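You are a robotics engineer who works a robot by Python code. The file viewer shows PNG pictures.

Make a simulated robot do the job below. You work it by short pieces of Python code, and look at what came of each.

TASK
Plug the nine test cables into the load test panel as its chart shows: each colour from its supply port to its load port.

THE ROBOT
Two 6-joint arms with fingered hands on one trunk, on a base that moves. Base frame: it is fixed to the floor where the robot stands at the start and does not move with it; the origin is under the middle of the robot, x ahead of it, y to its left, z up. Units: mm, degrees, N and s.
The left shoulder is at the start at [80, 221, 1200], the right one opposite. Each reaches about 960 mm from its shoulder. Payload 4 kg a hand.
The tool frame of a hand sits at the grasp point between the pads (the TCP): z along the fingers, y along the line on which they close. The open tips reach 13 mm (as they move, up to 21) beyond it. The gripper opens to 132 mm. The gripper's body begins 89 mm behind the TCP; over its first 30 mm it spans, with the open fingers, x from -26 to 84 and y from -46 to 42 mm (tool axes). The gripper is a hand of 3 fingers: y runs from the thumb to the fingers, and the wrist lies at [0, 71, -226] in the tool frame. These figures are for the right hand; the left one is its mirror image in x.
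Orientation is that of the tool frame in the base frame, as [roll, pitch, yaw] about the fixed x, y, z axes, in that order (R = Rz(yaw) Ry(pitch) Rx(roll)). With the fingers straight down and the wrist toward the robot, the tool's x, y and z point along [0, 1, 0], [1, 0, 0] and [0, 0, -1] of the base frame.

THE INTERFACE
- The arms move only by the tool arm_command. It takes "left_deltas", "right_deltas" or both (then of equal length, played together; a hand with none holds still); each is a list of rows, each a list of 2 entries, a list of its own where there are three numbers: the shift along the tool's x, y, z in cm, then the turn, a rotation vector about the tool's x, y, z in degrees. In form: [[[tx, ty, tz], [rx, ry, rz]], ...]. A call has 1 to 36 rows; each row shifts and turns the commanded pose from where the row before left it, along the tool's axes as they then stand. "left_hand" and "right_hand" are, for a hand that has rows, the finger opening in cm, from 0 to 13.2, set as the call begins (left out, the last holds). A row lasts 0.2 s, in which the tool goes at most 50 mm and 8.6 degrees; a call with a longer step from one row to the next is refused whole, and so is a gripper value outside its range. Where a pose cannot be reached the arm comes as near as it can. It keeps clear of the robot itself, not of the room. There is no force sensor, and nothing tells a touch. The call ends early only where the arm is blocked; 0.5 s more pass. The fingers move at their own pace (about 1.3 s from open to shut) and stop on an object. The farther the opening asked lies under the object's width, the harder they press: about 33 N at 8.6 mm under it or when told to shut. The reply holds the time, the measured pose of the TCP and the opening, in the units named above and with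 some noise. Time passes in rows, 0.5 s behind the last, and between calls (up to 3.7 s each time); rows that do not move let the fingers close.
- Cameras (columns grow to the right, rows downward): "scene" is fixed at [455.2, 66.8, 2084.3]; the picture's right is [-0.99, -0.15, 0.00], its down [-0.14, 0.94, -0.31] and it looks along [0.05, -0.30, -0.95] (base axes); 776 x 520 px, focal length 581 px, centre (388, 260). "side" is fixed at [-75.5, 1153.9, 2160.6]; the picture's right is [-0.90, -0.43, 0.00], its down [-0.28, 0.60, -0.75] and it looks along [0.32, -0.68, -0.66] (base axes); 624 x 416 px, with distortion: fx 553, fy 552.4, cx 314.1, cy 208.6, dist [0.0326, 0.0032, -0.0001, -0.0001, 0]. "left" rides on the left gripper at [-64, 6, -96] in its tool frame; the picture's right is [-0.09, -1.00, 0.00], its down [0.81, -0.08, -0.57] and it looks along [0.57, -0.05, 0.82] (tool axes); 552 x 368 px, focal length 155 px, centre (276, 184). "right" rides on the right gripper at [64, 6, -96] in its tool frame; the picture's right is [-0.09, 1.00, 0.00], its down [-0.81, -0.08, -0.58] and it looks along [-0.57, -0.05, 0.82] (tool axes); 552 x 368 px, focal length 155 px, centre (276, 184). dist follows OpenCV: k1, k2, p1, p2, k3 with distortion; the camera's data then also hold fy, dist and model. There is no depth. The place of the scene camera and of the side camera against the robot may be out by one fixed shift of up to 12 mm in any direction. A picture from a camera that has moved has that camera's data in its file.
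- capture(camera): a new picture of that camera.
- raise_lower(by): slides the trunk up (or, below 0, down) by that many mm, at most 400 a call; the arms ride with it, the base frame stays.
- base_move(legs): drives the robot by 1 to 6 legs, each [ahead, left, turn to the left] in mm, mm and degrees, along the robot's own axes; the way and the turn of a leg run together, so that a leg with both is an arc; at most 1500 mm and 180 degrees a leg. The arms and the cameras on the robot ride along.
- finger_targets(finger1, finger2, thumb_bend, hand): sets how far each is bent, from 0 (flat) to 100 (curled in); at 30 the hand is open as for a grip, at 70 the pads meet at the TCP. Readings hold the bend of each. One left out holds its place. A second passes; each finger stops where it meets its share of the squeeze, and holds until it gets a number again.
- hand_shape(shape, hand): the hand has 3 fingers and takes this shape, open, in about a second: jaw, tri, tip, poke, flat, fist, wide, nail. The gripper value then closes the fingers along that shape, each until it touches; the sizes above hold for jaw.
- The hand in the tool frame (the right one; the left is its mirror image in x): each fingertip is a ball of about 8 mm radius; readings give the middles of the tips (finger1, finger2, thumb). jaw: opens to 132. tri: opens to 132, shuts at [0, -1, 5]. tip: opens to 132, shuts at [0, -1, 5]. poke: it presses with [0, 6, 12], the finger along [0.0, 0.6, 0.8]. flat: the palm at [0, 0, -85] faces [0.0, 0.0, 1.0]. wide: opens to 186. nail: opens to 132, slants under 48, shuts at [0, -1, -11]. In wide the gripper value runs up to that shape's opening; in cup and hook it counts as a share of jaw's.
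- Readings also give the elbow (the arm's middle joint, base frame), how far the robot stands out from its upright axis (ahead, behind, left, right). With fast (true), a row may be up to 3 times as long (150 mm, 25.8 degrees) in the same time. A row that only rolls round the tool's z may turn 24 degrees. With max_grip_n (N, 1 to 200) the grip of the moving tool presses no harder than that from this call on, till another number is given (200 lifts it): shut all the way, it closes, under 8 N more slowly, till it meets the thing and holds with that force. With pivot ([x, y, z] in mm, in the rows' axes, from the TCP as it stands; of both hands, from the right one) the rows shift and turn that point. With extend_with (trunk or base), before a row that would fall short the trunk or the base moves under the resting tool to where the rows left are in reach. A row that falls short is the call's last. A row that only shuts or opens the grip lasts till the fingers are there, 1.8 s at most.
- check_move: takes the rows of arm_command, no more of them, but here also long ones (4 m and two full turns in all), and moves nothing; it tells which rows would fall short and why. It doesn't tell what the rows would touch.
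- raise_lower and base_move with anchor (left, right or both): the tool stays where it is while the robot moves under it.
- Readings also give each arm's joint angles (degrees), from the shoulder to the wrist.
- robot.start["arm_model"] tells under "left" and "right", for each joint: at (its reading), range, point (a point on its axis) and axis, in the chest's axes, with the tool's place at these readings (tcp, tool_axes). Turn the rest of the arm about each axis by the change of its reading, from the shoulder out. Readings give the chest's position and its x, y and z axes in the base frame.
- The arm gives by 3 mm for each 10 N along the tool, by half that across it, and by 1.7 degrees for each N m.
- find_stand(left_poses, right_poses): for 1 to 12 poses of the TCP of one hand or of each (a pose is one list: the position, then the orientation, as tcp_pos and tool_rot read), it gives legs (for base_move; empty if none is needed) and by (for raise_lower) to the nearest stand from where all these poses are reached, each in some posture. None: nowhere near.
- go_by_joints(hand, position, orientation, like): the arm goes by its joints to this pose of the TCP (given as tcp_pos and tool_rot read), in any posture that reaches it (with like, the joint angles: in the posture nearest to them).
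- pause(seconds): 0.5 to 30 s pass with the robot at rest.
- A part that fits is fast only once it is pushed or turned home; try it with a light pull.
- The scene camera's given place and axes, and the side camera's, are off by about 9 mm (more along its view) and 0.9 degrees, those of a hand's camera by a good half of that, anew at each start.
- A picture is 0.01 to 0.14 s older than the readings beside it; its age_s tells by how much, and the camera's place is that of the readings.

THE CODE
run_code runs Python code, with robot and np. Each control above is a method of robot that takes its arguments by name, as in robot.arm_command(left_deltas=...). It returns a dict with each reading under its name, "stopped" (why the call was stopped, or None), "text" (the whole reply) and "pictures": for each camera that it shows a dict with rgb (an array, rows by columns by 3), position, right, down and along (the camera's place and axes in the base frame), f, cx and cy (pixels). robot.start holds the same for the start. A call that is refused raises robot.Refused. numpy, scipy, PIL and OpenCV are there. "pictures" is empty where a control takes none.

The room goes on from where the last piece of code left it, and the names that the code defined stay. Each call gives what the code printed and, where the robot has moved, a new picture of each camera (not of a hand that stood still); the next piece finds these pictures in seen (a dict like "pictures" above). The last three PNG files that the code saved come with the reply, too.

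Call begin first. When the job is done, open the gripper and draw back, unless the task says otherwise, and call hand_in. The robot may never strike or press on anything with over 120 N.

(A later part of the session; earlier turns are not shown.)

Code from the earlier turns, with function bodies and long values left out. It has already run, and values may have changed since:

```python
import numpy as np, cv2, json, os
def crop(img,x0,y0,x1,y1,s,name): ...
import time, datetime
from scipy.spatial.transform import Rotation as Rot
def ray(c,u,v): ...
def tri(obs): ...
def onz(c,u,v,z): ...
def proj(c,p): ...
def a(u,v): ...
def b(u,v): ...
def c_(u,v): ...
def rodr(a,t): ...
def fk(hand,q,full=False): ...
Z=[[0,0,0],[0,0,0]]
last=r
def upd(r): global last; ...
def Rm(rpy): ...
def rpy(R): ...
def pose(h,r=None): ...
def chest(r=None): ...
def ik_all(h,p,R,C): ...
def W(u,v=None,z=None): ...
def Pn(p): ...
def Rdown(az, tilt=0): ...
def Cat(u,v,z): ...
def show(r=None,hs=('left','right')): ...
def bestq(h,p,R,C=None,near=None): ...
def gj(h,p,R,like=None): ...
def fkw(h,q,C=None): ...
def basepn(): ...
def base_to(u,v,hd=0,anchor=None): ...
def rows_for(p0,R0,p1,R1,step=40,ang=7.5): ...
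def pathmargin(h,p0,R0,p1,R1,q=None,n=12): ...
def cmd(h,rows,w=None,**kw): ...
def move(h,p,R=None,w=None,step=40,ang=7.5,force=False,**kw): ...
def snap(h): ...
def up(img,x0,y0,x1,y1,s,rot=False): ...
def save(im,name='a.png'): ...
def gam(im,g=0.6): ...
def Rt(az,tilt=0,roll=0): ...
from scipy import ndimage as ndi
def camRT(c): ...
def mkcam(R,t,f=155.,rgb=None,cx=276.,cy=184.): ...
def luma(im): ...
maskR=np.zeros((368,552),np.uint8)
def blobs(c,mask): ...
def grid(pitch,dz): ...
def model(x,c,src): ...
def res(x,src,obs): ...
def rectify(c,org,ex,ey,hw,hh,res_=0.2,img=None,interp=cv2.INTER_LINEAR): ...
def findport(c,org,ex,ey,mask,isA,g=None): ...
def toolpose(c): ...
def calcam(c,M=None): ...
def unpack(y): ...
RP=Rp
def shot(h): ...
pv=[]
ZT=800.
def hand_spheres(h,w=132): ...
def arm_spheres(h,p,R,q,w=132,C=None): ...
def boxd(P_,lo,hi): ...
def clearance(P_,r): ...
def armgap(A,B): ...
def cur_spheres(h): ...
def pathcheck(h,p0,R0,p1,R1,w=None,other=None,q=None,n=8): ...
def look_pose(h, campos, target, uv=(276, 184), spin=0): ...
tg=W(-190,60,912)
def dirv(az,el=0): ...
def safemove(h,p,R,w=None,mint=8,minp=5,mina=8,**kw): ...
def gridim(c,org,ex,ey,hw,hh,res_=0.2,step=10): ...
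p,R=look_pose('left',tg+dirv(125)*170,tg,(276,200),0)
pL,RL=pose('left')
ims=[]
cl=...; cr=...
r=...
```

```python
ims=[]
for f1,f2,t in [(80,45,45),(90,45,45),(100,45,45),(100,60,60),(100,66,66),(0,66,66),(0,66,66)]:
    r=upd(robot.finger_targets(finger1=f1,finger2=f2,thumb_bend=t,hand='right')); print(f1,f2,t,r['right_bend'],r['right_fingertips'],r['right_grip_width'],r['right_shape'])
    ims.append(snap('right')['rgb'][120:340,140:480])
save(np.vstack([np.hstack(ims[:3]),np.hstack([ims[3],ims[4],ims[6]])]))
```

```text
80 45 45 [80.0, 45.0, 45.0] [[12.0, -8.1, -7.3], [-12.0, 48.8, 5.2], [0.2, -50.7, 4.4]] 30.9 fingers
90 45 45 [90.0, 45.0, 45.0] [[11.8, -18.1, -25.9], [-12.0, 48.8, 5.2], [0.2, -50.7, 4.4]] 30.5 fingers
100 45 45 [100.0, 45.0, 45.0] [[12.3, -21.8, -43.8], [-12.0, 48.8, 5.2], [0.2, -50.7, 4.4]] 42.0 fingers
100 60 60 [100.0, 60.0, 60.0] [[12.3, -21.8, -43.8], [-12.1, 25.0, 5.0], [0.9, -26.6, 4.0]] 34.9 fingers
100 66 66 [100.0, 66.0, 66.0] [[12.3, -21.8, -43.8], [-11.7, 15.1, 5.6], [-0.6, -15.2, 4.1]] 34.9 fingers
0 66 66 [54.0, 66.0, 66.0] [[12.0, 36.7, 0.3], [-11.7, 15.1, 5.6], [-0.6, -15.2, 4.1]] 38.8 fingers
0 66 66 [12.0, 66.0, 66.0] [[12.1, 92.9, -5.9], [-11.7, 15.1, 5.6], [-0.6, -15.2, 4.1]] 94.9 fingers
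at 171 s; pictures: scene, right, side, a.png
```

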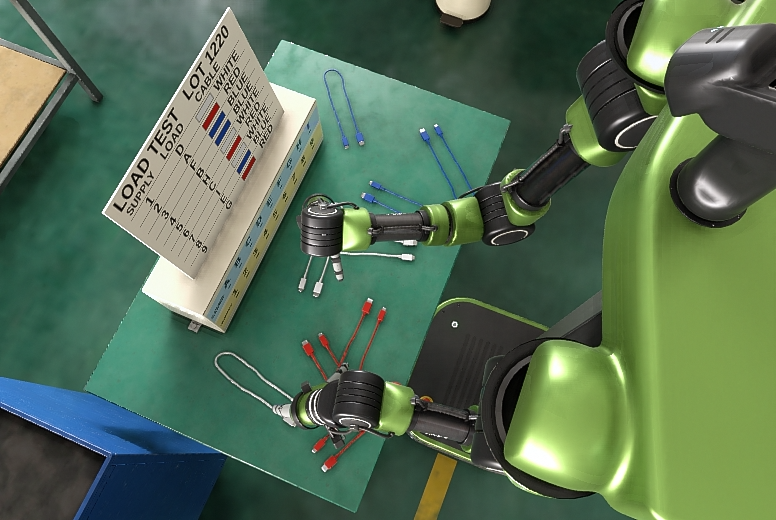

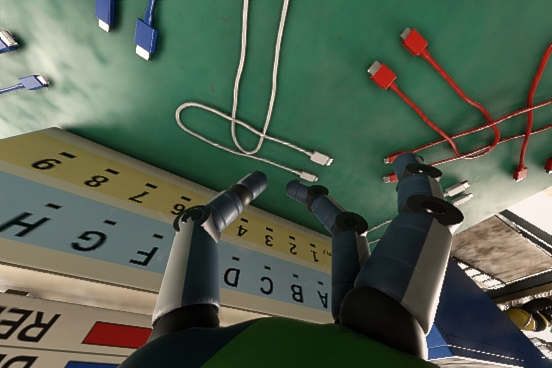

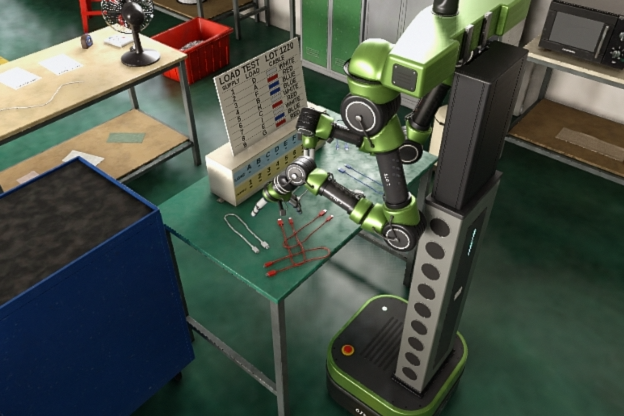

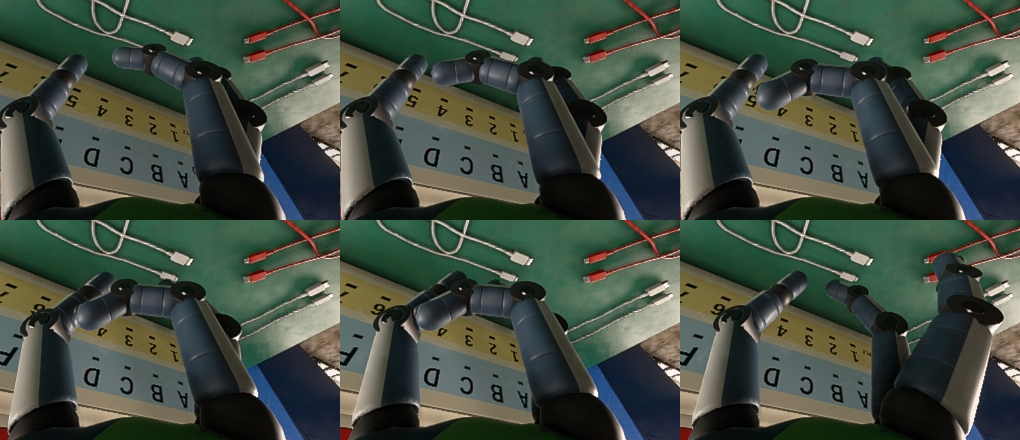

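```python
DIM={'A':dict(L=23.6,w=8.,h=4.,l=8.8,sw=6.1,sh=2.25,rr=2.7),'C':dict(L=23.,w=6.,h=3.25,l=6.5,sw=4.2,sh=1.2,rr=2.6)}
def boxfaces(lo,hi):
    F=[]
    for ax in range(3):
        a,b=[i for i in range(3) if i!=ax]
        for sg in(-1,1):
            q=np.zeros((4,3)); q[:,ax]=hi[ax] if sg>0 else lo[ax]; q[:,a]=[lo[a],hi[a],hi[a],lo[a]]; q[:,b]=[lo[b],lo[b],hi[b],hi[b]]
            n=np.zeros(3); n[ax]=sg; F.append((q,n))
    return F
ANG=np.linspace(0,2*np.pi,16,endpoint=False)
def plug_polys(c,p,R,d,shell=True,cut=None):
    # painter-ordered (label, pixel polygon); cut: length of shell still outside
    cam=R.T@(c['position']-p); parts=[]
    def box(lo,hi,l0):
        return [(l0+i,proj(c,p+q@R.T)) for i,(q,n) in enumerate(boxfaces(lo,hi)) if (cam-q[0])@n>0]
    body=box([-d['L'],-d['w'],-d['h']],[0,d['w'],d['h']],1)
    l=d['l'] if cut is None else cut
    sh=box([0,-d['sw'],-d['sh']],[l,d['sw'],d['sh']],7) if l>0.05 else []
    q=np.vstack([np.c_[np.full(16,s),r*np.cos(ANG),r*np.sin(ANG)] for s,r in[(-d['L'],d['rr']+.3),(-d['L']-10,d['rr']-.4)]])
    uv=proj(c,p+q@R.T); rel=[(13,uv[cv2.convexHull(uv.astype(np.float32),returnPoints=False)[:,0]])]
    if cam[0]<-d['L']: return sh+body+rel
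    if cam[0]>0: return rel+body+sh
    return rel+sh+body
SS=8
def coverage(polys,roi,labels,sig):
    x0,y0,x1,y1=roi; H,Wd=y1-y0,x1-x0; lab=np.zeros((H*SS,Wd*SS),np.uint8)
    for l,uv in polys:
        cv2.fillConvexPoly(lab,np.round((((uv-[x0,y0])+.5)*SS-.5)*16).astype(np.int32),int(l),8,4)
    out=[]
    for l in labels:
        m=cv2.resize((lab==l).astype(np.float32),(Wd,H),interpolation=cv2.INTER_AREA)
        out.append(cv2.GaussianBlur(m,(0,0),sig) if sig>0 else m)
    return np.stack(out,-1)
SIG={'right':0.45,'left':0.95}
YCC=np.array([[.299,.587,.114],[-.169,-.331,.5],[.5,-.419,-.081]])
class PV:
    def __init__(s,c,p,R,d,occ=None,band=3.0,cut=None):
        s.c=c; s.cut=cut; pl=plug_polys(c,p,R,d,cut=cut); al=np.vstack([u for _,u in pl]); m=int(band+4)
        s.roi=(max(0,int(al[:,0].min())-m),max(0,int(al[:,1].min())-m),min(552,int(al[:,0].max())+m+1),min(368,int(al[:,1].max())+m+1))
        s.labels=sorted({l for l,_ in pl}); s.sig=SIG[c['hand']]; x0,y0,x1,y1=s.roi
        cv=coverage(pl,s.roi,s.labels,0); near=ndi.distance_transform_edt(cv.sum(-1)<0.3)<=band
        # drop what lies behind the strain relief's end
        e=proj(c,p+R@[-d['L']-9,0,0]); f=proj(c,p+R@[-d['L']-4,0,0]); yy,xx=np.mgrid[y0:y1,x0:x1]
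        near&=~((((xx-e[0])*(e-f)[0]+(yy-e[1])*(e-f)[1])>0)&(cv[...,:-1].sum(-1)<0.1))
        if occ is not None: near&=occ[y0:y1,x0:x1]==0
        s.m=near; s.I=(c['rgb'][y0:y1,x0:x1].astype(float)@YCC.T)[near]
        X=(xx[near]-xx[near].mean())/20; Y=(yy[near]-yy[near].mean())/20; s.B=np.c_[np.ones_like(X),X,Y,X*X,X*Y,Y*Y]
    def res(s,p,R,d,c=None,full=False):
        pl=[t for t in plug_polys(c or s.c,p,R,d,cut=s.cut) if t[0] in s.labels]; out=[]
        cv0=coverage(pl,s.roi,s.labels,0)
        for sg,ch,wt in [(s.sig,[0],1.),(np.hypot(s.sig,0.8),[1,2],1.5)]:
            cv=cv2.GaussianBlur(cv0,(0,0),sg).reshape(cv0.shape)[s.m]
            A=np.c_[cv,(1-cv.sum(1,keepdims=True))*s.B]
            co=np.linalg.solve(A.T@A+1e-2*np.eye(A.shape[1]),A.T@s.I[:,ch]); out.append(((A@co-s.I[:,ch])*wt).ravel())
        r=np.concatenate(out)/8; return np.sign(r)*np.sqrt(2*(np.sqrt(1+r*r)-1))
def gn(f,x,steps,it=12,verb=False):
    x=np.array(x,float); steps=np.array(steps,float); r=f(x); lam=1e-3
    for k in range(it):
        J=np.stack([(f(x+np.eye(len(x))[i]*steps[i])-f(x-np.eye(len(x))[i]*steps[i]))/(2*steps[i]) for i in range(len(x))],1)
        H=J.T@J; dx=-np.linalg.solve(H+lam*np.diag(np.diag(H))+1e-9*np.eye(len(x)),J.T@r); best=None
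        for a in(0.4,1,2,4):
            r2=f(x+a*dx)
            if best is None or r2@r2<best[0]: best=(r2@r2,a,r2)
        if best[0]>=r@r: break
        x=x+best[1]*dx; r=best[2]
        if np.abs(best[1]*dx/steps).max()<0.08: break
    return x,r,H
def Rplug(yaw,pitch=0,roll=0): return RP@Rot.from_euler('ZYX',[yaw,-pitch,roll],degrees=True).as_matrix()   # pitch>0: nose up
def ang_of(R): e=Rot.from_matrix(RP.T@R).as_euler('ZYX',degrees=True); return np.array([e[0],-e[1],e[2]])
def overlay(c,p,R,d,half=26,s=9,ctr=None,cut=None,extra=None,g=0.75):
    ctr=proj(c,p+R@[-8,0,0]) if ctr is None else ctr; x0,y0=int(ctr[0])-half,int(ctr[1])-half
    M=np.array([[s,0,-(x0-.5)*s-.5],[0,s,-(y0-.5)*s-.5]],float); im=cv2.warpAffine(c['rgb'],M,(2*half*s,2*half*s),flags=cv2.INTER_CUBIC)
    im=np.ascontiguousarray(gam(im,g).astype(np.uint8)); T=lambda uv:np.round((np.asarray(uv)@M[:,:2].T+M[:,2])*16).astype(np.int32)
    if d is not None:
        for l,uv in plug_polys(c,p,R,d,cut=cut):
            if l!=13:
                for q in T(uv): cv2.circle(im,tuple(int(t) for t in q),24,(255,0,255) if l>6 else (255,255,0),-1,cv2.LINE_AA,4)
    for pts in (extra or []): cv2.polylines(im,[T(proj(c,pts))],True,(0,255,255),1,cv2.LINE_AA,4)
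    return im[::-1,::-1]
t0=time.time()
init={'A':(-156.5,-144.3,-3),'C':(-159.5,-181.5,-2)}
ims=[]
for k in 'AC':
    d=dict(DIM[k]); per=[]
    for c in pv:
        x=np.array(init[k],float)
        for rep in range(2):
            v_=PV(c,W(x[0],x[1],ZT+d['h']),Rplug(x[2]),d,maskR)
            x,r,H=gn(lambda x:v_.res(W(x[0],x[1],ZT+d['h']),Rplug(x[2]),d),x,[.2,.2,.7])
        per.append(x); print(k,x,np.std(r))
    keys=['L','w','h','l','sw','sh']
    vs=[PV(c,W(x[0],x[1],ZT+d['h']),Rplug(x[2]),d,maskR) for c,x in zip(pv,per)]
    def f(z):
        dd=dict(d); dd.update(zip(keys,z[:6]))
        return np.concatenate([v_.res(W(z[7+2*i],z[8+2*i],ZT+dd['h']),Rplug(z[6]),dd) for i,v_ in enumerate(vs)])
    z,r,H=gn(f,[d[q] for q in keys]+[per[0][2]]+[t for x in per for t in x[:2]],[.2]*6+[.7]+[.2]*8); print(dict(zip(keys,z[:6].round(2))),z[6:],np.std(r))
    dd=dict(d); dd.update(zip(keys,z[:6]))
    ims.append(np.hstack([overlay(pv[i],W(z[7+2*i],z[8+2*i],ZT+dd['h']),Rplug(z[6]),dd,half=30,s=6) for i in(0,1,3)]))
save(np.vstack(ims)); print(time.time()-t0)
```

```text
A [-158.09 -144.15   -3.07] 0.897869118103734
A [-158.34 -144.69   -4.17] 0.7931929190148178
A [-158.66 -144.02   -3.39] 0.7391416206763253
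A [-159.14 -144.94   -2.54] 0.8900370282406223
{'L': np.float64(23.22), 'w': np.float64(7.55), 'h': np.float64(3.5), 'l': np.float64(8.58), 'sw': np.float64(6.07), 'sh': np.float64(2.24)} [  -3.29 -158.07 -144.06 -157.88 -144.35 -157.93 -144.02 -158.92 -144.83] 0.8371109159729787
C [-160.77 -182.53   -4.19] 0.7553828135609199
C [-160.68 -182.92   -5.07] 0.6613136047080639
C [-161.73 -181.65   -4.24] 0.7802310436745497
C [-161.81 -183.1    -4.08] 0.9495160488972523
{'L': np.float64(23.12), 'w': np.float64(5.77), 'h': np.float64(2.92), 'l': np.float64(6.47), 'sw': np.float64(4.35), 'sh': np.float64(1.61)} [  -4.24 -160.69 -182.6  -160.52 -182.81 -160.94 -182.03 -161.71 -183.1 ] 0.7968764271769827
6.4502527713775635
at 171 s; pictures: a.png
```

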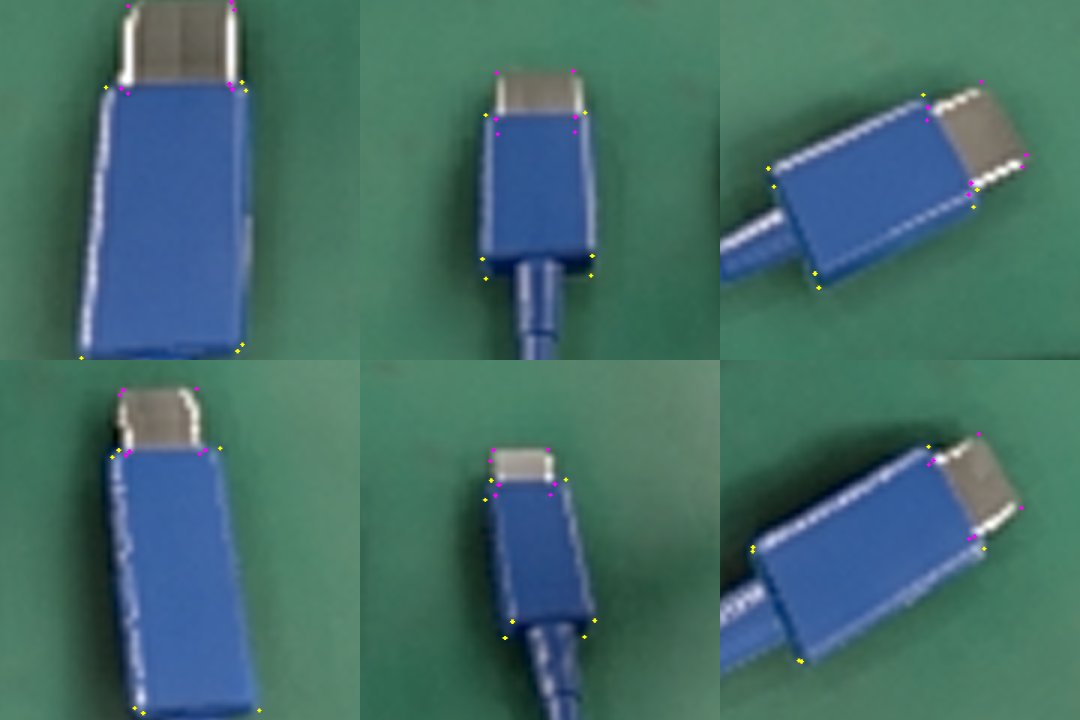

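```python
DIM['A'].update(L=23.3,w=7.6,h=3.6,l=8.6,sw=6.07,sh=2.25); DIM['C'].update(L=23.1,w=5.8,h=2.95,l=6.5,sw=4.3,sh=1.3)
ZC={'A':ZT+3.8,'C':ZT+3.1}
def fit_table(c,k,x,occ=None,z=None,reps=2):
    d=DIM[k]; x=np.array(x,float); z=ZC[k] if z is None else z
    for rep in range(reps):
        v_=PV(c,W(x[0],x[1],z),Rplug(x[2]),d,occ,band=3.0 if rep==reps-1 else 5)
        x,r,H=gn(lambda x:v_.res(W(x[0],x[1],z),Rplug(x[2]),d),x,[.2,.2,.7] if rep==reps-1 else [.5,.5,1.5])
    return x,np.std(r)
def grasp_pose(p,R,a,tilt,s0,hb,h='right'):
    sg=1 if h=='right' else -1
    x=-sg*np.array([np.cos(np.radians(a)),sg*np.sin(np.radians(a)),0]); z=np.array([0,0,-1.]); G=np.array([x,np.cross(z,x),z]).T
    Rt_=R@rodr([0,1,0],-np.radians(tilt))@G
    return p+R@[s0,0,hb]-Rt_@[-6*sg,0,4.5],Rt_
def fingers(h,f1=None,f2=None,t=None):
    k={n:float(v) for n,v in [('finger1',f1),('finger2',f2),('thumb_bend',t)] if v is not None}
    return upd(robot.finger_targets(hand=h,**k))
def finger_caps(h,tips=None):
    # capsules (a,b,r) in the tool frame, from the tips' readings
    tips=np.array(last[h+'_fingertips'] if tips is None else tips,float); out=[]
    for i,t in enumerate(tips):
        sg=-1 if i==2 else 1; x=np.round(t[0]/12)*12; t=np.array([x,t[1],t[2]]); y=t[1]*sg
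        dip=t+[0,sg*np.interp(y,[15,75,93],[13,3,-4]),-np.interp(y,[15,75],[16,20])]
        pip=np.array([x,sg*np.interp(y,[15,75,93],[43,66,72]),np.interp(y,[15,75,93],[-42,-46,-50])]); base=np.array([x,sg*30,-95.])
        out+=[(t,dip,8.3),(dip,pip,10.5),(pip,base,12.5)]
    return out
def occ_mask(c,hands,grow=1.0):
    m=np.zeros((368*2,552*2),np.uint8)
    for h,p,R,tips in hands:
        for a,b,r in finger_caps(h,tips):
            for t in np.linspace(0,1,9):
                q=p+R@(a+(b-a)*t); dv=q-c['position']; D=np.linalg.norm(dv)
                if dv@c['along']<r+5: continue
                e1=np.cross(dv,[.3,.5,.8]); e1/=np.linalg.norm(e1); e2=np.cross(dv/D,e1); rr=r*D/np.sqrt(max(D*D-r*r,1))
                uv=proj(c,q+rr*(np.cos(ANG)[:,None]*e1+np.sin(ANG)[:,None]*e2))
                if np.abs(uv).max()<3000: cv2.fillConvexPoly(m,np.round((uv*2+.5)*16).astype(np.int32),1,8,4)
    m=ndi.distance_transform_edt(m==0)<=grow*2
    return m[::2,::2].astype(np.uint8)
def ballring(c,q,r=8):
    dv=q-c['position']; D=np.linalg.norm(dv); e1=np.cross(dv,[.3,.5,.8]); e1/=np.linalg.norm(e1); e2=np.cross(dv/D,e1)
    return q+r*(np.cos(ANG)[:,None]*e1+np.sin(ANG)[:,None]*e2)
_snap=snap
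def shot(h):
    c=calcam(_snap(h)); c['tips']=np.array(last[h+'_fingertips']); return c
fingers('right',0,61,61); fingers('right',0,61,61)
pp,Rp_=W(-158.2,-144.3,ZC['A']),Rplug(-3.3)
pg,Rg=grasp_pose(pp,Rp_,22,8,-14,4.5)
move('right',pg+[0,0,60],Rg); move('right',pg+[0,0,16],Rg)
c=shot('right'); oc=occ_mask(c,[('right',c['tp'],c['tR'],c['tips'])])
x,e=fit_table(c,'A',(-158.2,-144.3,-3.3),oc); print(x,e,c['tips'],Pn(c['tp'])-Pn(pg))
im=overlay(c,W(x[0],x[1],ZC['A']),Rplug(x[2]),DIM['A'],half=50,s=8,ctr=(285,185),extra=[ballring(c,c['tp']+c['tR']@t) for t in c['tips']])
c2=dict(c); c2['rgb']=(c['rgb']*(1-0.5*oc[...,None])+oc[...,None]*np.array([90,0,0])).astype(np.uint8)
save(np.hstack([im,cv2.resize(overlay(c2,pp,Rp_,None,half=150,s=2,ctr=(300,200)),(400,800))]))
```

```text
[-158.03 -144.52   -4.07] 0.6853512245921982 [[ 12.5 103.9 -12.9]
 [-12.4  22.6   4.3]
 [  0.5 -24.    4.6]] [ 1.36 -0.27 16.48]
at 176 s; pictures: scene, right, side, a.png
```

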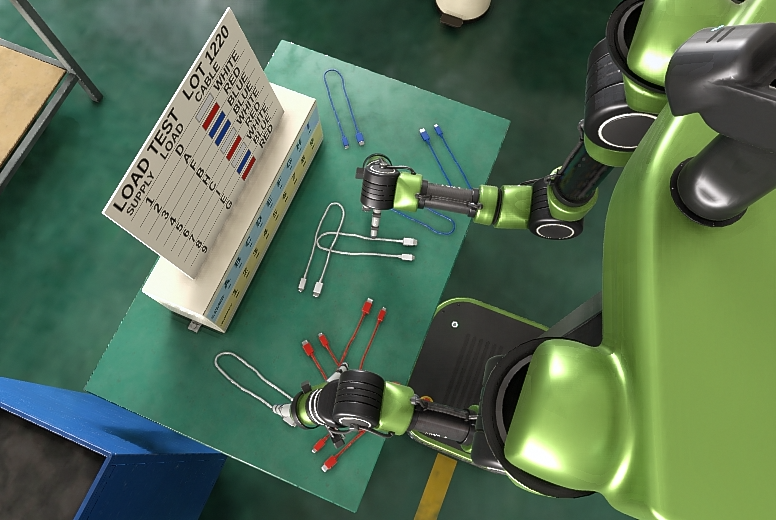

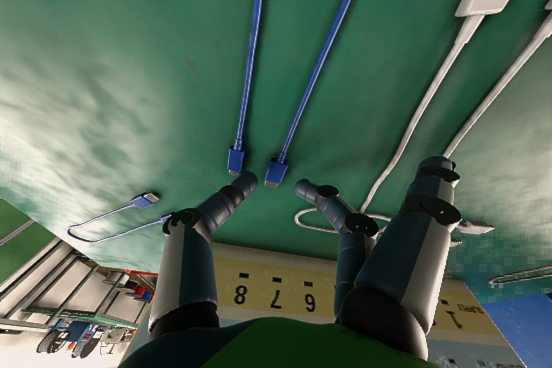

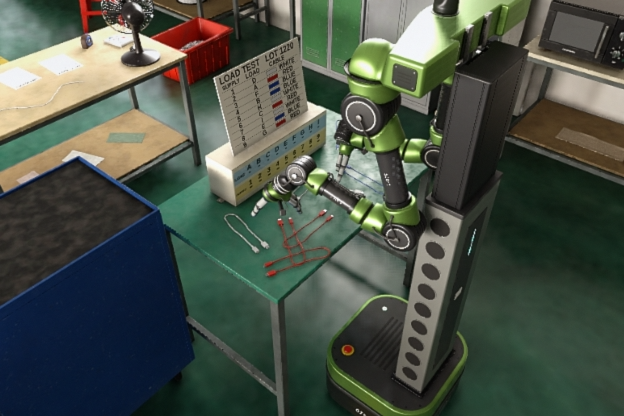

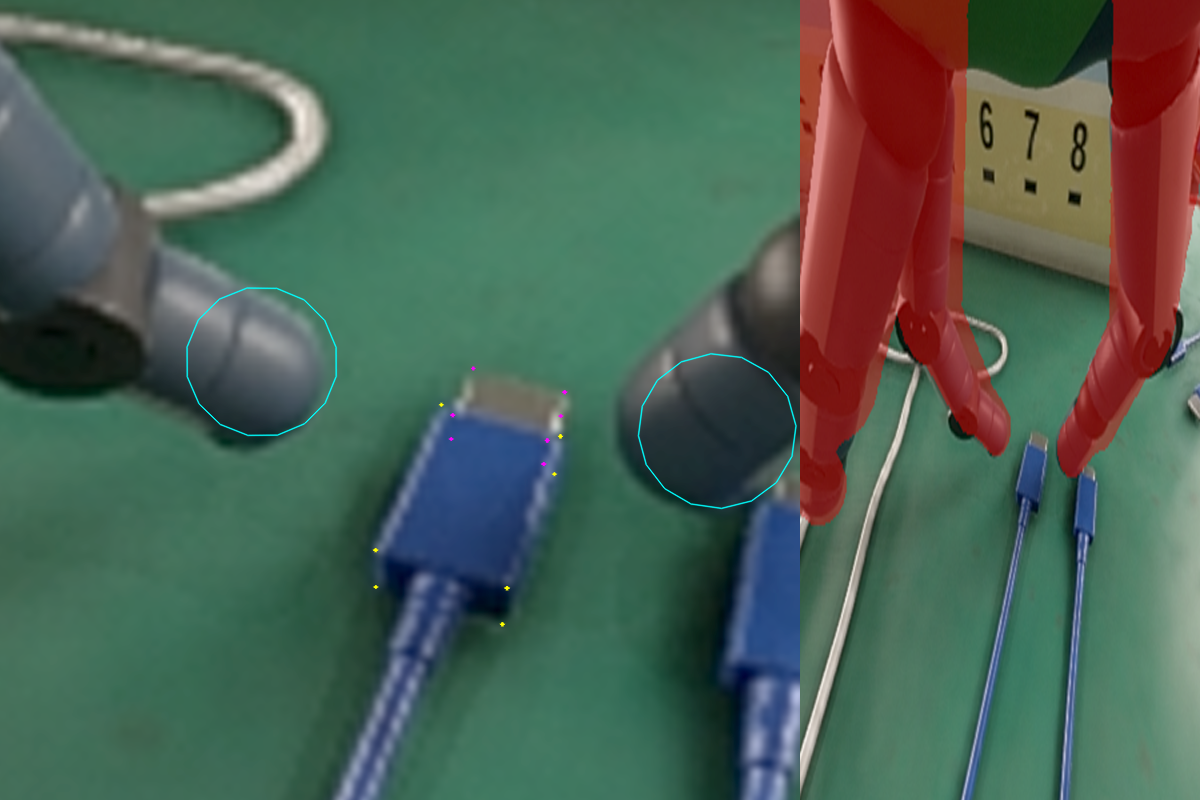

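```python
def shift(h,d,R=None,step=10,pivot=None,**kw):
    # relative move by a world vector, from the commanded pose
    R0=pose(h)[1]; return cmd(h,rows_for(np.zeros(3),R0,np.asarray(d,float),R0 if R is None else R,step),**kw)
BY={'right':1.2,'left':0.}
pg,Rg=grasp_pose(W(x[0],x[1],ZC['A']),Rplug(-3.5),22,8,-14,4.5); pg=pg-Rg[:,1]*BY['right']
d=pg-c['tp']; shift('right',[d[0],d[1],d[2]+4]); zc=4
for i in range(7):
    c=shot('right'); oc=occ_mask(c,[('right',c['tp'],c['tR'],c['tips'])])
    xx,e=fit_table(c,'A',x,oc,reps=1); dd=Pn(c['tp'])-Pn(pg)
    print(zc,dd,'plug in tool',c['tR'].T@(W(xx[0],xx[1],ZC['A'])-c['tp']),proj(c,W(xx[0],xx[1],ZC['A'])),c['tips'].ravel(),ang_of(c['tR']@Rg.T@RP))
    if i<6: shift('right',[0,0,-1]); zc-=1
```

```text
4 [-0.24 -0.04  3.97] plug in tool [-17.81  -3.23  14.73] [272.65 189.04] [ 12.5 103.9 -12.9 -12.4  22.6   4.3   0.5 -24.    4.6] [ 0.58 -0.25 -0.19]
3 [-0.36  0.02  2.58] plug in tool [-18.19  -3.4   13.39] [272.47 190.25] [ 12.5 103.9 -12.9 -12.4  22.6   4.3   0.5 -24.    4.6] [ 0.54 -0.23 -0.23]
2 [-0.36  0.09  2.54] plug in tool [-18.28  -3.54  13.37] [272.34 190.34] [ 12.5 103.9 -12.9 -12.4  22.6   4.3   0.5 -24.    4.6] [ 0.54 -0.22 -0.21]
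1 [-0.83  0.76  1.51] plug in tool [-17.65  -3.5   12.29] [272.27 190.52] [ 12.5 103.9 -12.9 -12.4  22.6   4.3   0.5 -24.    4.6] [ 0.47 -0.15 -0.04]
0 [-1.53  0.49  3.91] plug in tool [-19.22  -4.41  14.96] [271.58 190.17] [ 12.5 103.9 -12.9 -11.3  21.7   5.9   0.5 -24.    4.6] [ 0.58 -0.15  0.04]
-1 [-1.33  0.05  3.63] plug in tool [-19.15  -3.75  14.67] [272.25 190.24] [ 12.5 103.9 -12.9 -12.4  22.9   4.9   0.5 -24.    4.6] [ 0.51 -0.06  0.09]
-2 [-0.12 -0.43  1.69] plug in tool [-18.28  -3.48  12.59] [272.37 190.85] [ 12.5 103.9 -12.9 -12.3  22.9   4.    0.5 -24.    4.6] [ 0.48 -0.05  0.07]
at 180 s; pictures: scene, right, side
```

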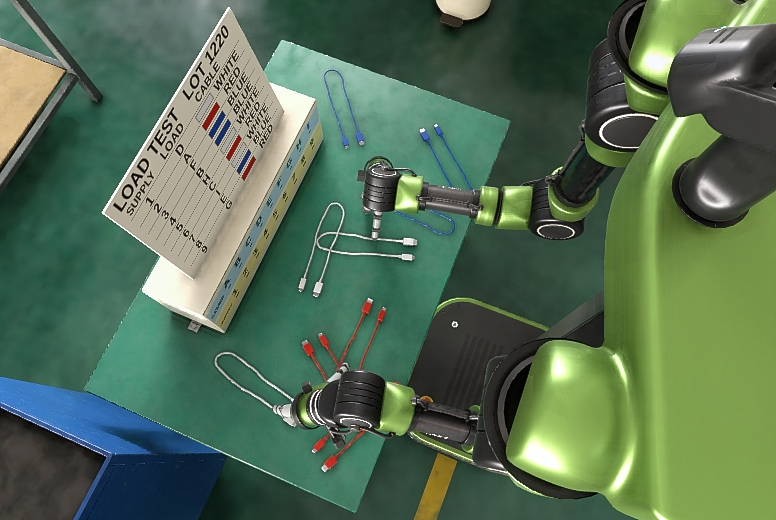

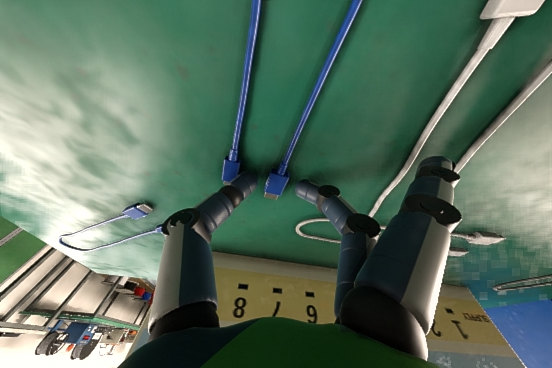

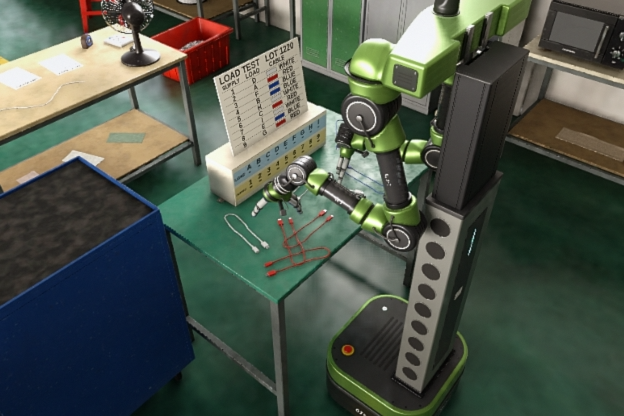

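```python
shift('right',[0,0,3.5],max_grip_n=15)
cs=[shot('right')]
fingers('right',None,75,75); print(last['right_bend'],last['right_fingertips']); cs.append(shot('right'))
shift('right',[0,0,15],step=4); print(last['right_bend'],last['right_fingertips']); cs.append(shot('right'))
save(np.hstack([overlay(c,pp,Rp_,None,half=36,s=5,ctr=(278,185)) for c in cs]))
```

```text
[0.0, 61.0, 76.0] [[12.5, 103.9, -12.9], [-12.2, 21.9, 7.0], [0.1, -1.0, -0.3]]
[0.0, 67.0, 74.0] [[12.5, 103.9, -12.9], [-12.7, 12.3, 3.7], [-0.3, -2.6, 0.9]]
at 184 s; pictures: scene, right, side, a.png
```

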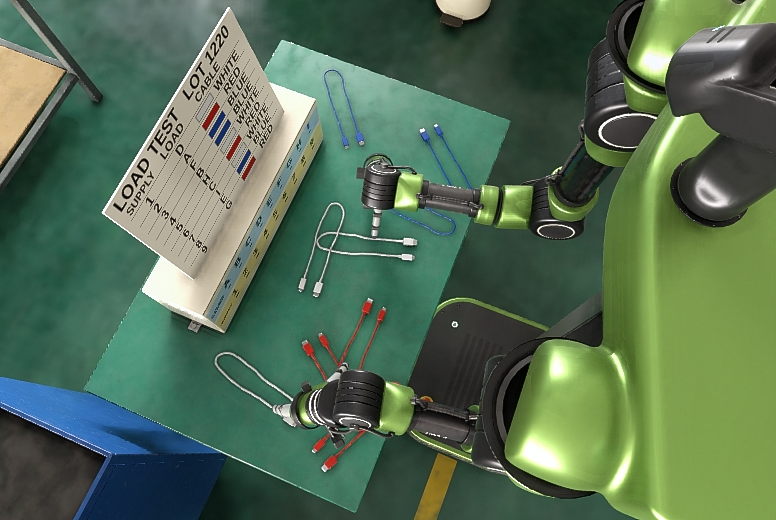

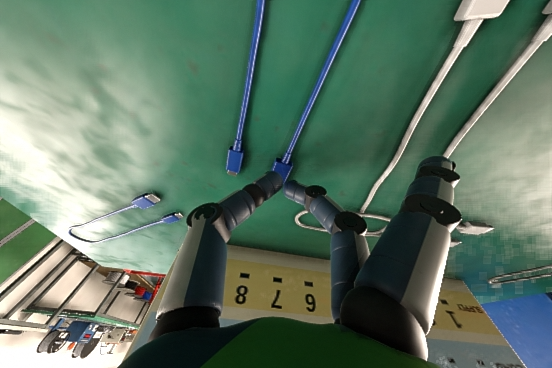

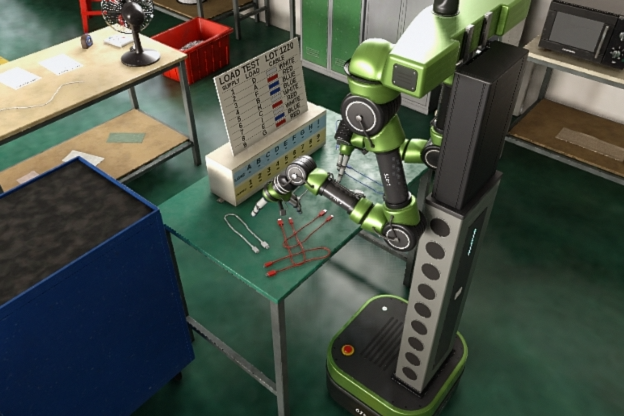

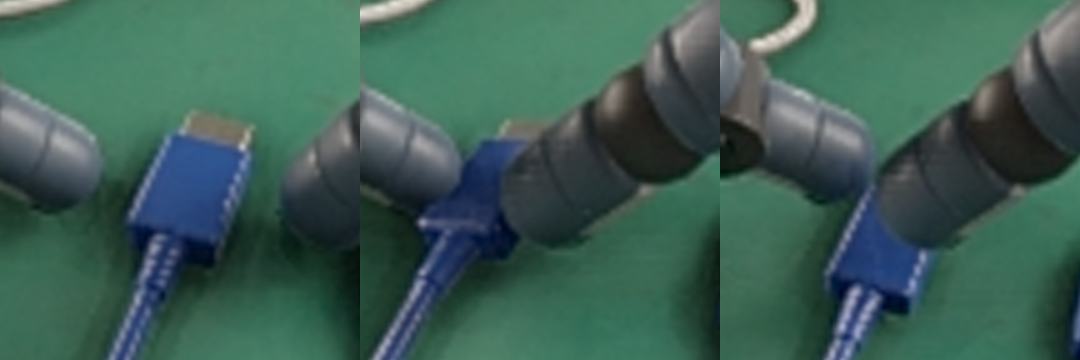

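```python
shift('right',[0,0,25]); upd(robot.hand_shape(shape='nail',hand='right')); cmd('right',[Z],w=26)
pg,Rg=W(-170,-140,815),Rdown(178)
move('right',pg+[0,0,8],Rg)
def own(c): return occ_mask(c,[(c['hand'],c['tp'],c['tR'],c['tips'])])
c=shot('right'); xa,e=fit_table(c,'A',(-158,-139,-3),own(c)); print(xa,e,c['tips'])
save(overlay(c,W(xa[0],xa[1],ZC['A']),Rplug(xa[2]),DIM['A'],half=50,s=6,ctr=(280,170),extra=[ballring(c,c['tp']+c['tR']@t) for t in c['tips']]))
```

```text
[-159.94 -141.3    -4.14] 0.7312771428121903 [[ 11.4  20.7 -11. ]
 [-11.7  20.8 -10.9]
 [ -0.3 -22.  -12.7]]
at 190 s; pictures: scene, right, side, a.png
```

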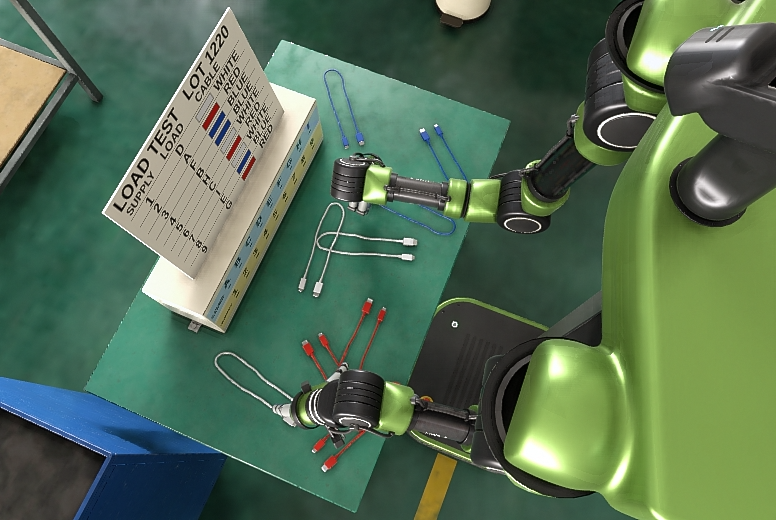

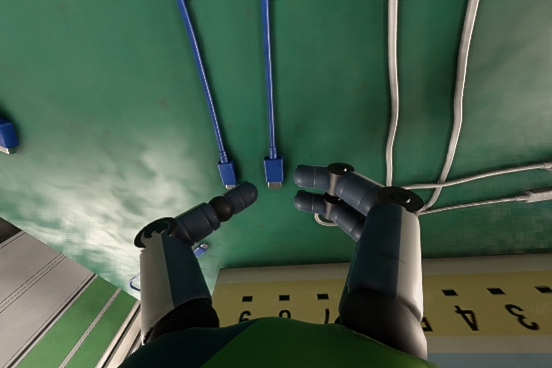

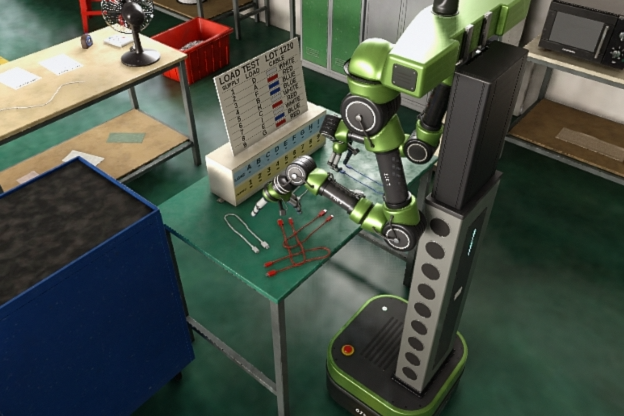

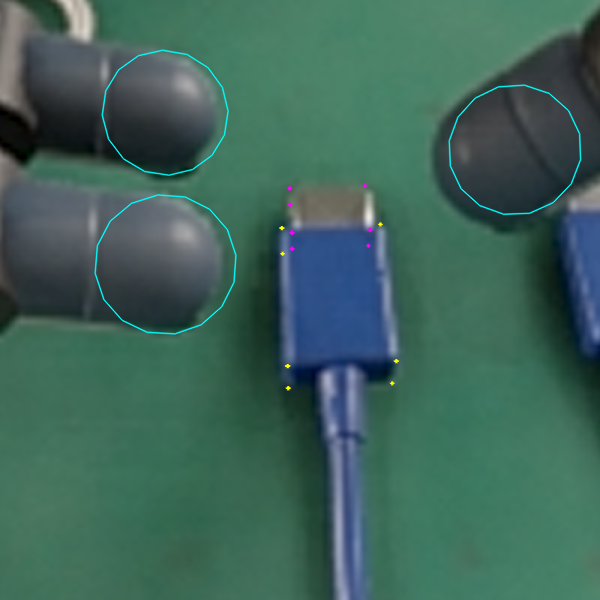

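```python
pp,Rp_=W(xa[0],xa[1],ZC['A']),Rplug(xa[2])
Rg=Rdown(180+xa[2]); pg=pp+Rp_@[-11.7,-1.2,0]; pg[2]=804
shift('right',pg-c['tp'],Rg)
for i in range(7):
    c=shot('right'); xx,e=fit_table(c,'A',xa,own(c),reps=1)
    print(804-i,Pn(c['tp']),proj(c,W(xx[0],xx[1],ZC['A'])),c['tips'].ravel())
    if i<6: shift('right',[0,0,-1])
```

```text
804 [-170.31 -142.78  803.36] [276.38 192.87] [ 11.4  20.7 -11.  -11.7  20.8 -10.9  -0.3 -22.  -12.7]
803 [-170.17 -141.77  801.97] [276.61 193.74] [ 11.4  20.7 -11.  -11.7  20.8 -10.9  -0.3 -22.  -12.7]
802 [-170.46 -142.35  800.83] [277.04 194.99] [ 11.4  20.7 -11.  -11.7  20.8 -10.9  -0.3 -22.  -12.7]
801 [-170.72 -141.91  800.34] [276.68 195.68] [ 11.4  20.7 -11.  -11.7  20.8 -10.9  -0.3 -22.  -12.7]
800 [-171.3  -141.84  799.39] [276.43 196.08] [ 11.4  20.7 -11.  -11.7  20.8 -10.9  -0.3 -22.  -12.7]
799 [-170.47 -142.15  799.41] [276.68 196.33] [ 11.4  20.7 -11.  -11.7  20.8 -10.9  -0.3 -22.  -12.7]
798 [-170.23 -142.12  799.27] [276.62 196.19] [ 11.4  20.7 -11.  -11.7  20.8 -10.9  -0.3 -22.  -12.7]
at 193 s; pictures: scene, right, side
```

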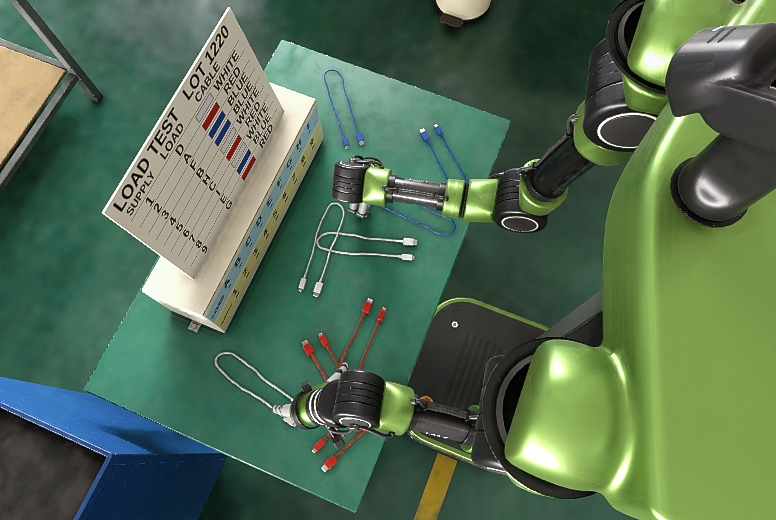

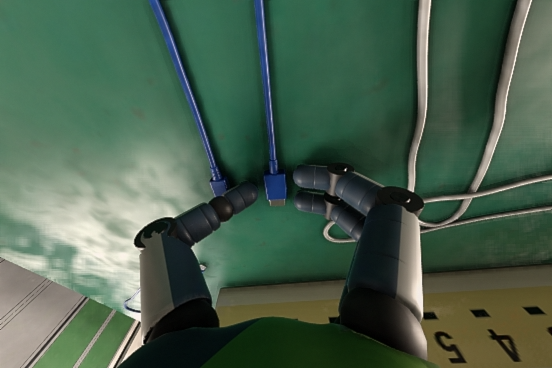

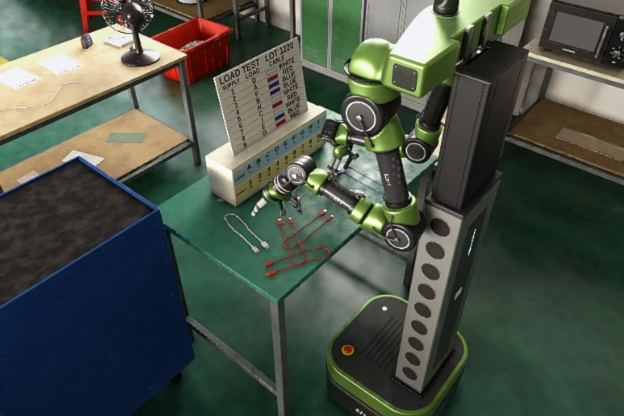

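```python
shift('right',[0,0,1.3])
cs=[shot('right')]
cmd('right',[Z],w=0,max_grip_n=5); print(last['right_grip_width'],last['right_bend'],last['right_fingertips']); cs.append(shot('right'))
shift('right',[0,0,16],step=8); print(last['right_grip_width'],last['right_bend'],last['right_fingertips']); cs.append(shot('right'))
save(np.hstack([overlay(c,pp,Rp_,None,half=36,s=5,ctr=(278,185)) for c in cs]))
```

```text
12.7 [72.0, 72.0, 52.0] [[11.8, 14.4, -10.8], [-11.6, 13.7, -10.9], [0.2, -14.7, -12.5]]
11.8 [72.0, 72.0, 52.0] [[11.8, 14.4, -10.8], [-11.6, 13.7, -10.9], [0.2, -14.7, -12.5]]
at 196 s; pictures: scene, right, side, a.png
```

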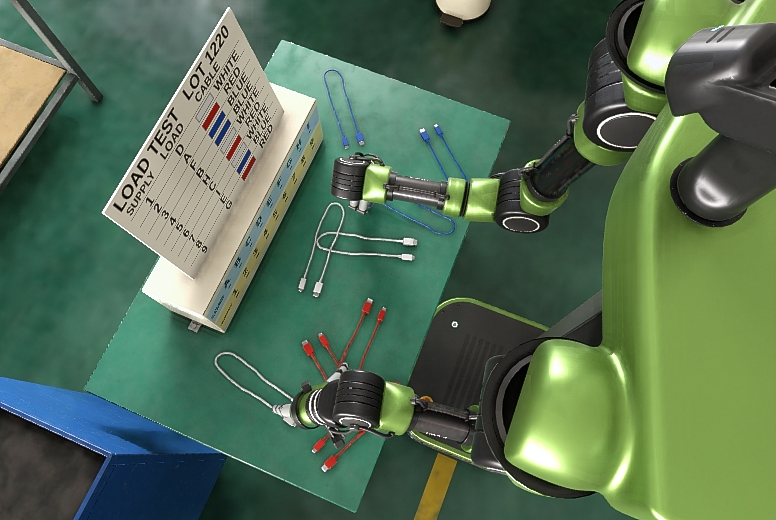

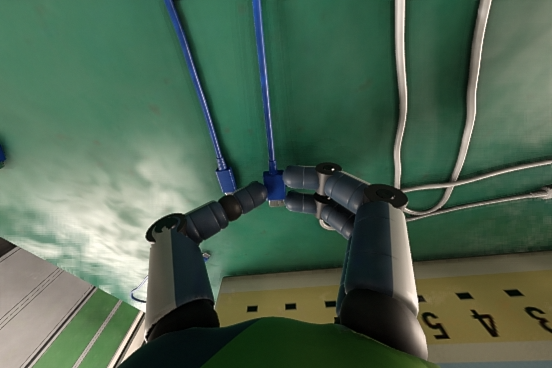

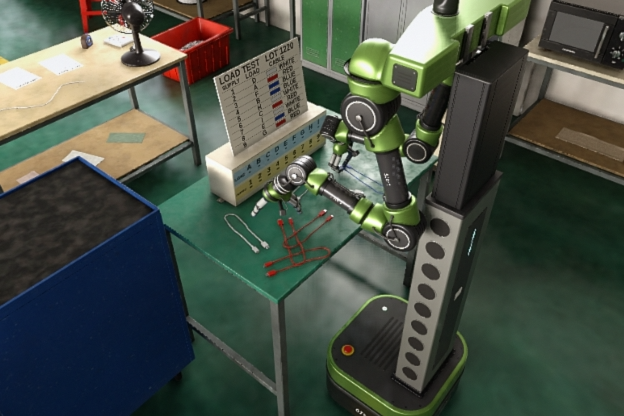

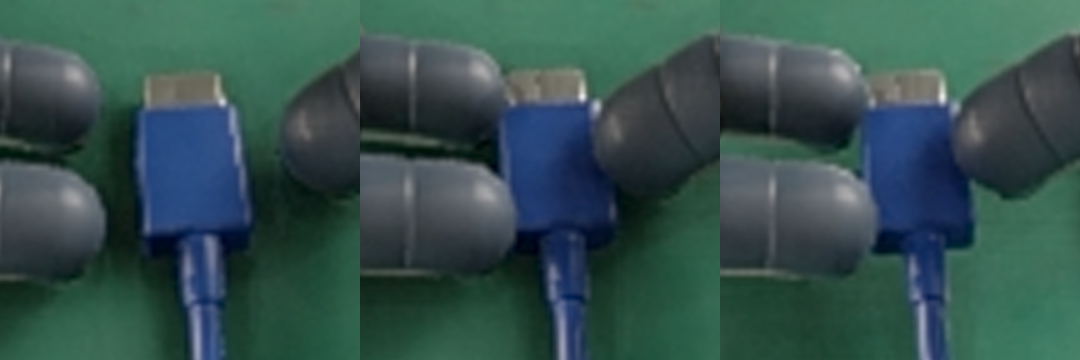

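```python
cs=[shot('right')]
for F in (5,12,25):
    cmd('right',[Z],w=0,max_grip_n=F); upd(robot.pause(seconds=10)); print(F,last['right_grip_width'],last['right_bend'],last['right_fingertips']); cs.append(shot('right'))
save(np.hstack([overlay(c,pp,Rp_,None,half=24,s=6,ctr=(278,187)) for c in cs]))
```

```text
5 11.5 [72.0, 72.0, 53.0] [[12.3, 13.8, -9.8], [-11.8, 14.0, -10.3], [0.2, -14.7, -12.5]]
12 0.1 [77.0, 77.0, 62.0] [[11.8, 4.2, -12.4], [-11.6, 3.4, -13.2], [-0.6, -3.2, -15.2]]
25 0.1 [77.0, 77.0, 63.0] [[11.9, 2.9, -11.9], [-12.6, 3.0, -10.7], [0.0, -3.7, -12.5]]
at 228 s; pictures: scene, right, side, a.png
```

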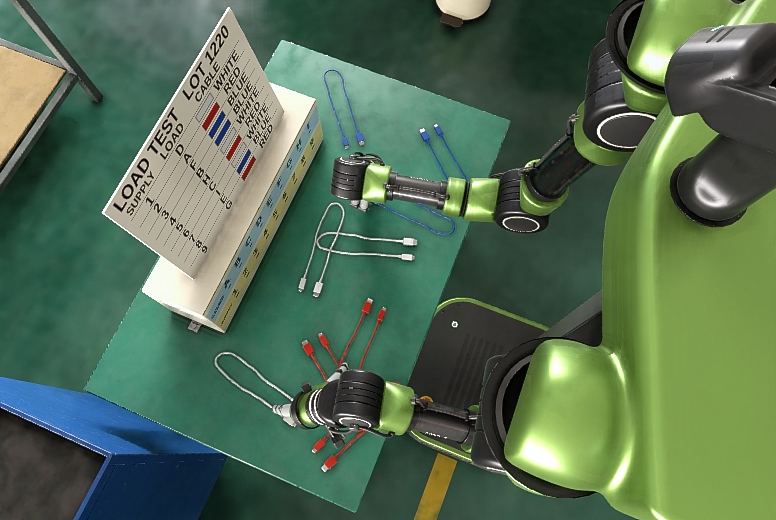

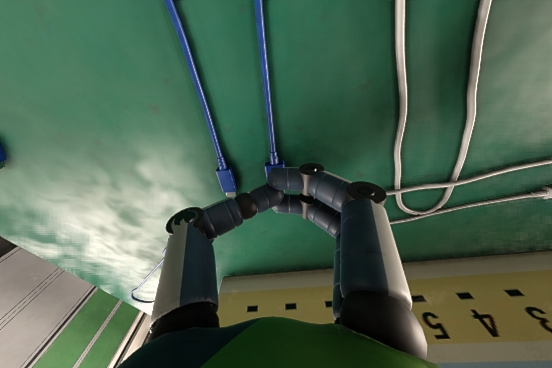

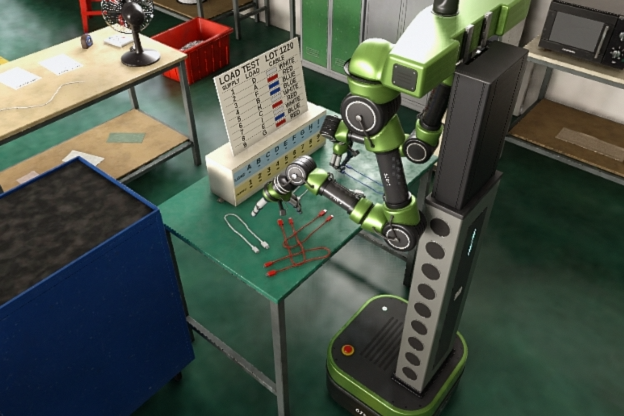

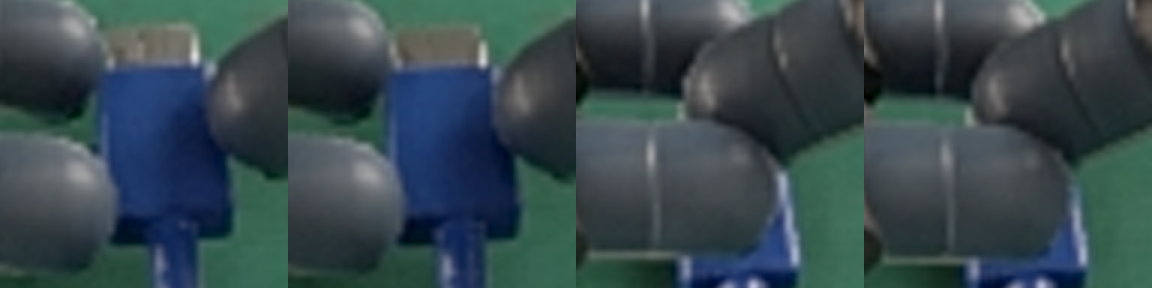

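```python
shift('right',[0,0,25]); upd(robot.hand_shape(shape='jaw',hand='right'))
fingers('right',0,62.5,62.5); fingers('right',0,62.5,62.5); print(last['right_fingertips'])
def grasp_pose(p,R,a,tilt,s0,hb,roll=0,h='right'):
    sg=1 if h=='right' else -1
    x=-sg*np.array([np.cos(np.radians(a)),sg*np.sin(np.radians(a)),0]); z=np.array([0,0,-1.]); G=np.array([x,np.cross(z,x),z]).T
    Rt_=R@rodr([1,0,0],sg*np.radians(roll))@rodr([0,1,0],-np.radians(tilt))@G
    return p+R@[s0,0,hb]-Rt_@[-6*sg,BY[h],4.5],Rt_
pg,Rg=grasp_pose(pp,Rp_,22,14,-15,5.6,5)
for t in [(12.5,104,-13),(-12,20,5),(0,-20,4),(-12,14,5),(0,-14,4)]: print(t,Pn(pg+Rg@t))
move('right',pg+[0,0,18],Rg)
c=shot('right'); xa,e=fit_table(c,'A',xa,own(c)); print(xa,e)
save(overlay(c,W(xa[0],xa[1],ZC['A']),Rplug(xa[2]),DIM['A'],half=40,s=5,ctr=(280,175)))
```

```text
[[11.4, 102.9, -13.2], [-12.3, 21.0, 4.5], [-0.4, -21.5, 4.1]]
(12.5, 104, -13) [-226.66  -48.5   820.6 ]
(-12, 20, 5) [-174.79 -120.49  810.28]
(0, -20, 4) [-174.3  -162.23  808.55]
(-12, 14, 5) [-173.02 -126.22  810.33]
(0, -14, 4) [-176.07 -156.49  808.49]
[-158.9  -140.41   -3.82] 0.7243791594490095
at 236 s; pictures: scene, right, side, a.png
```

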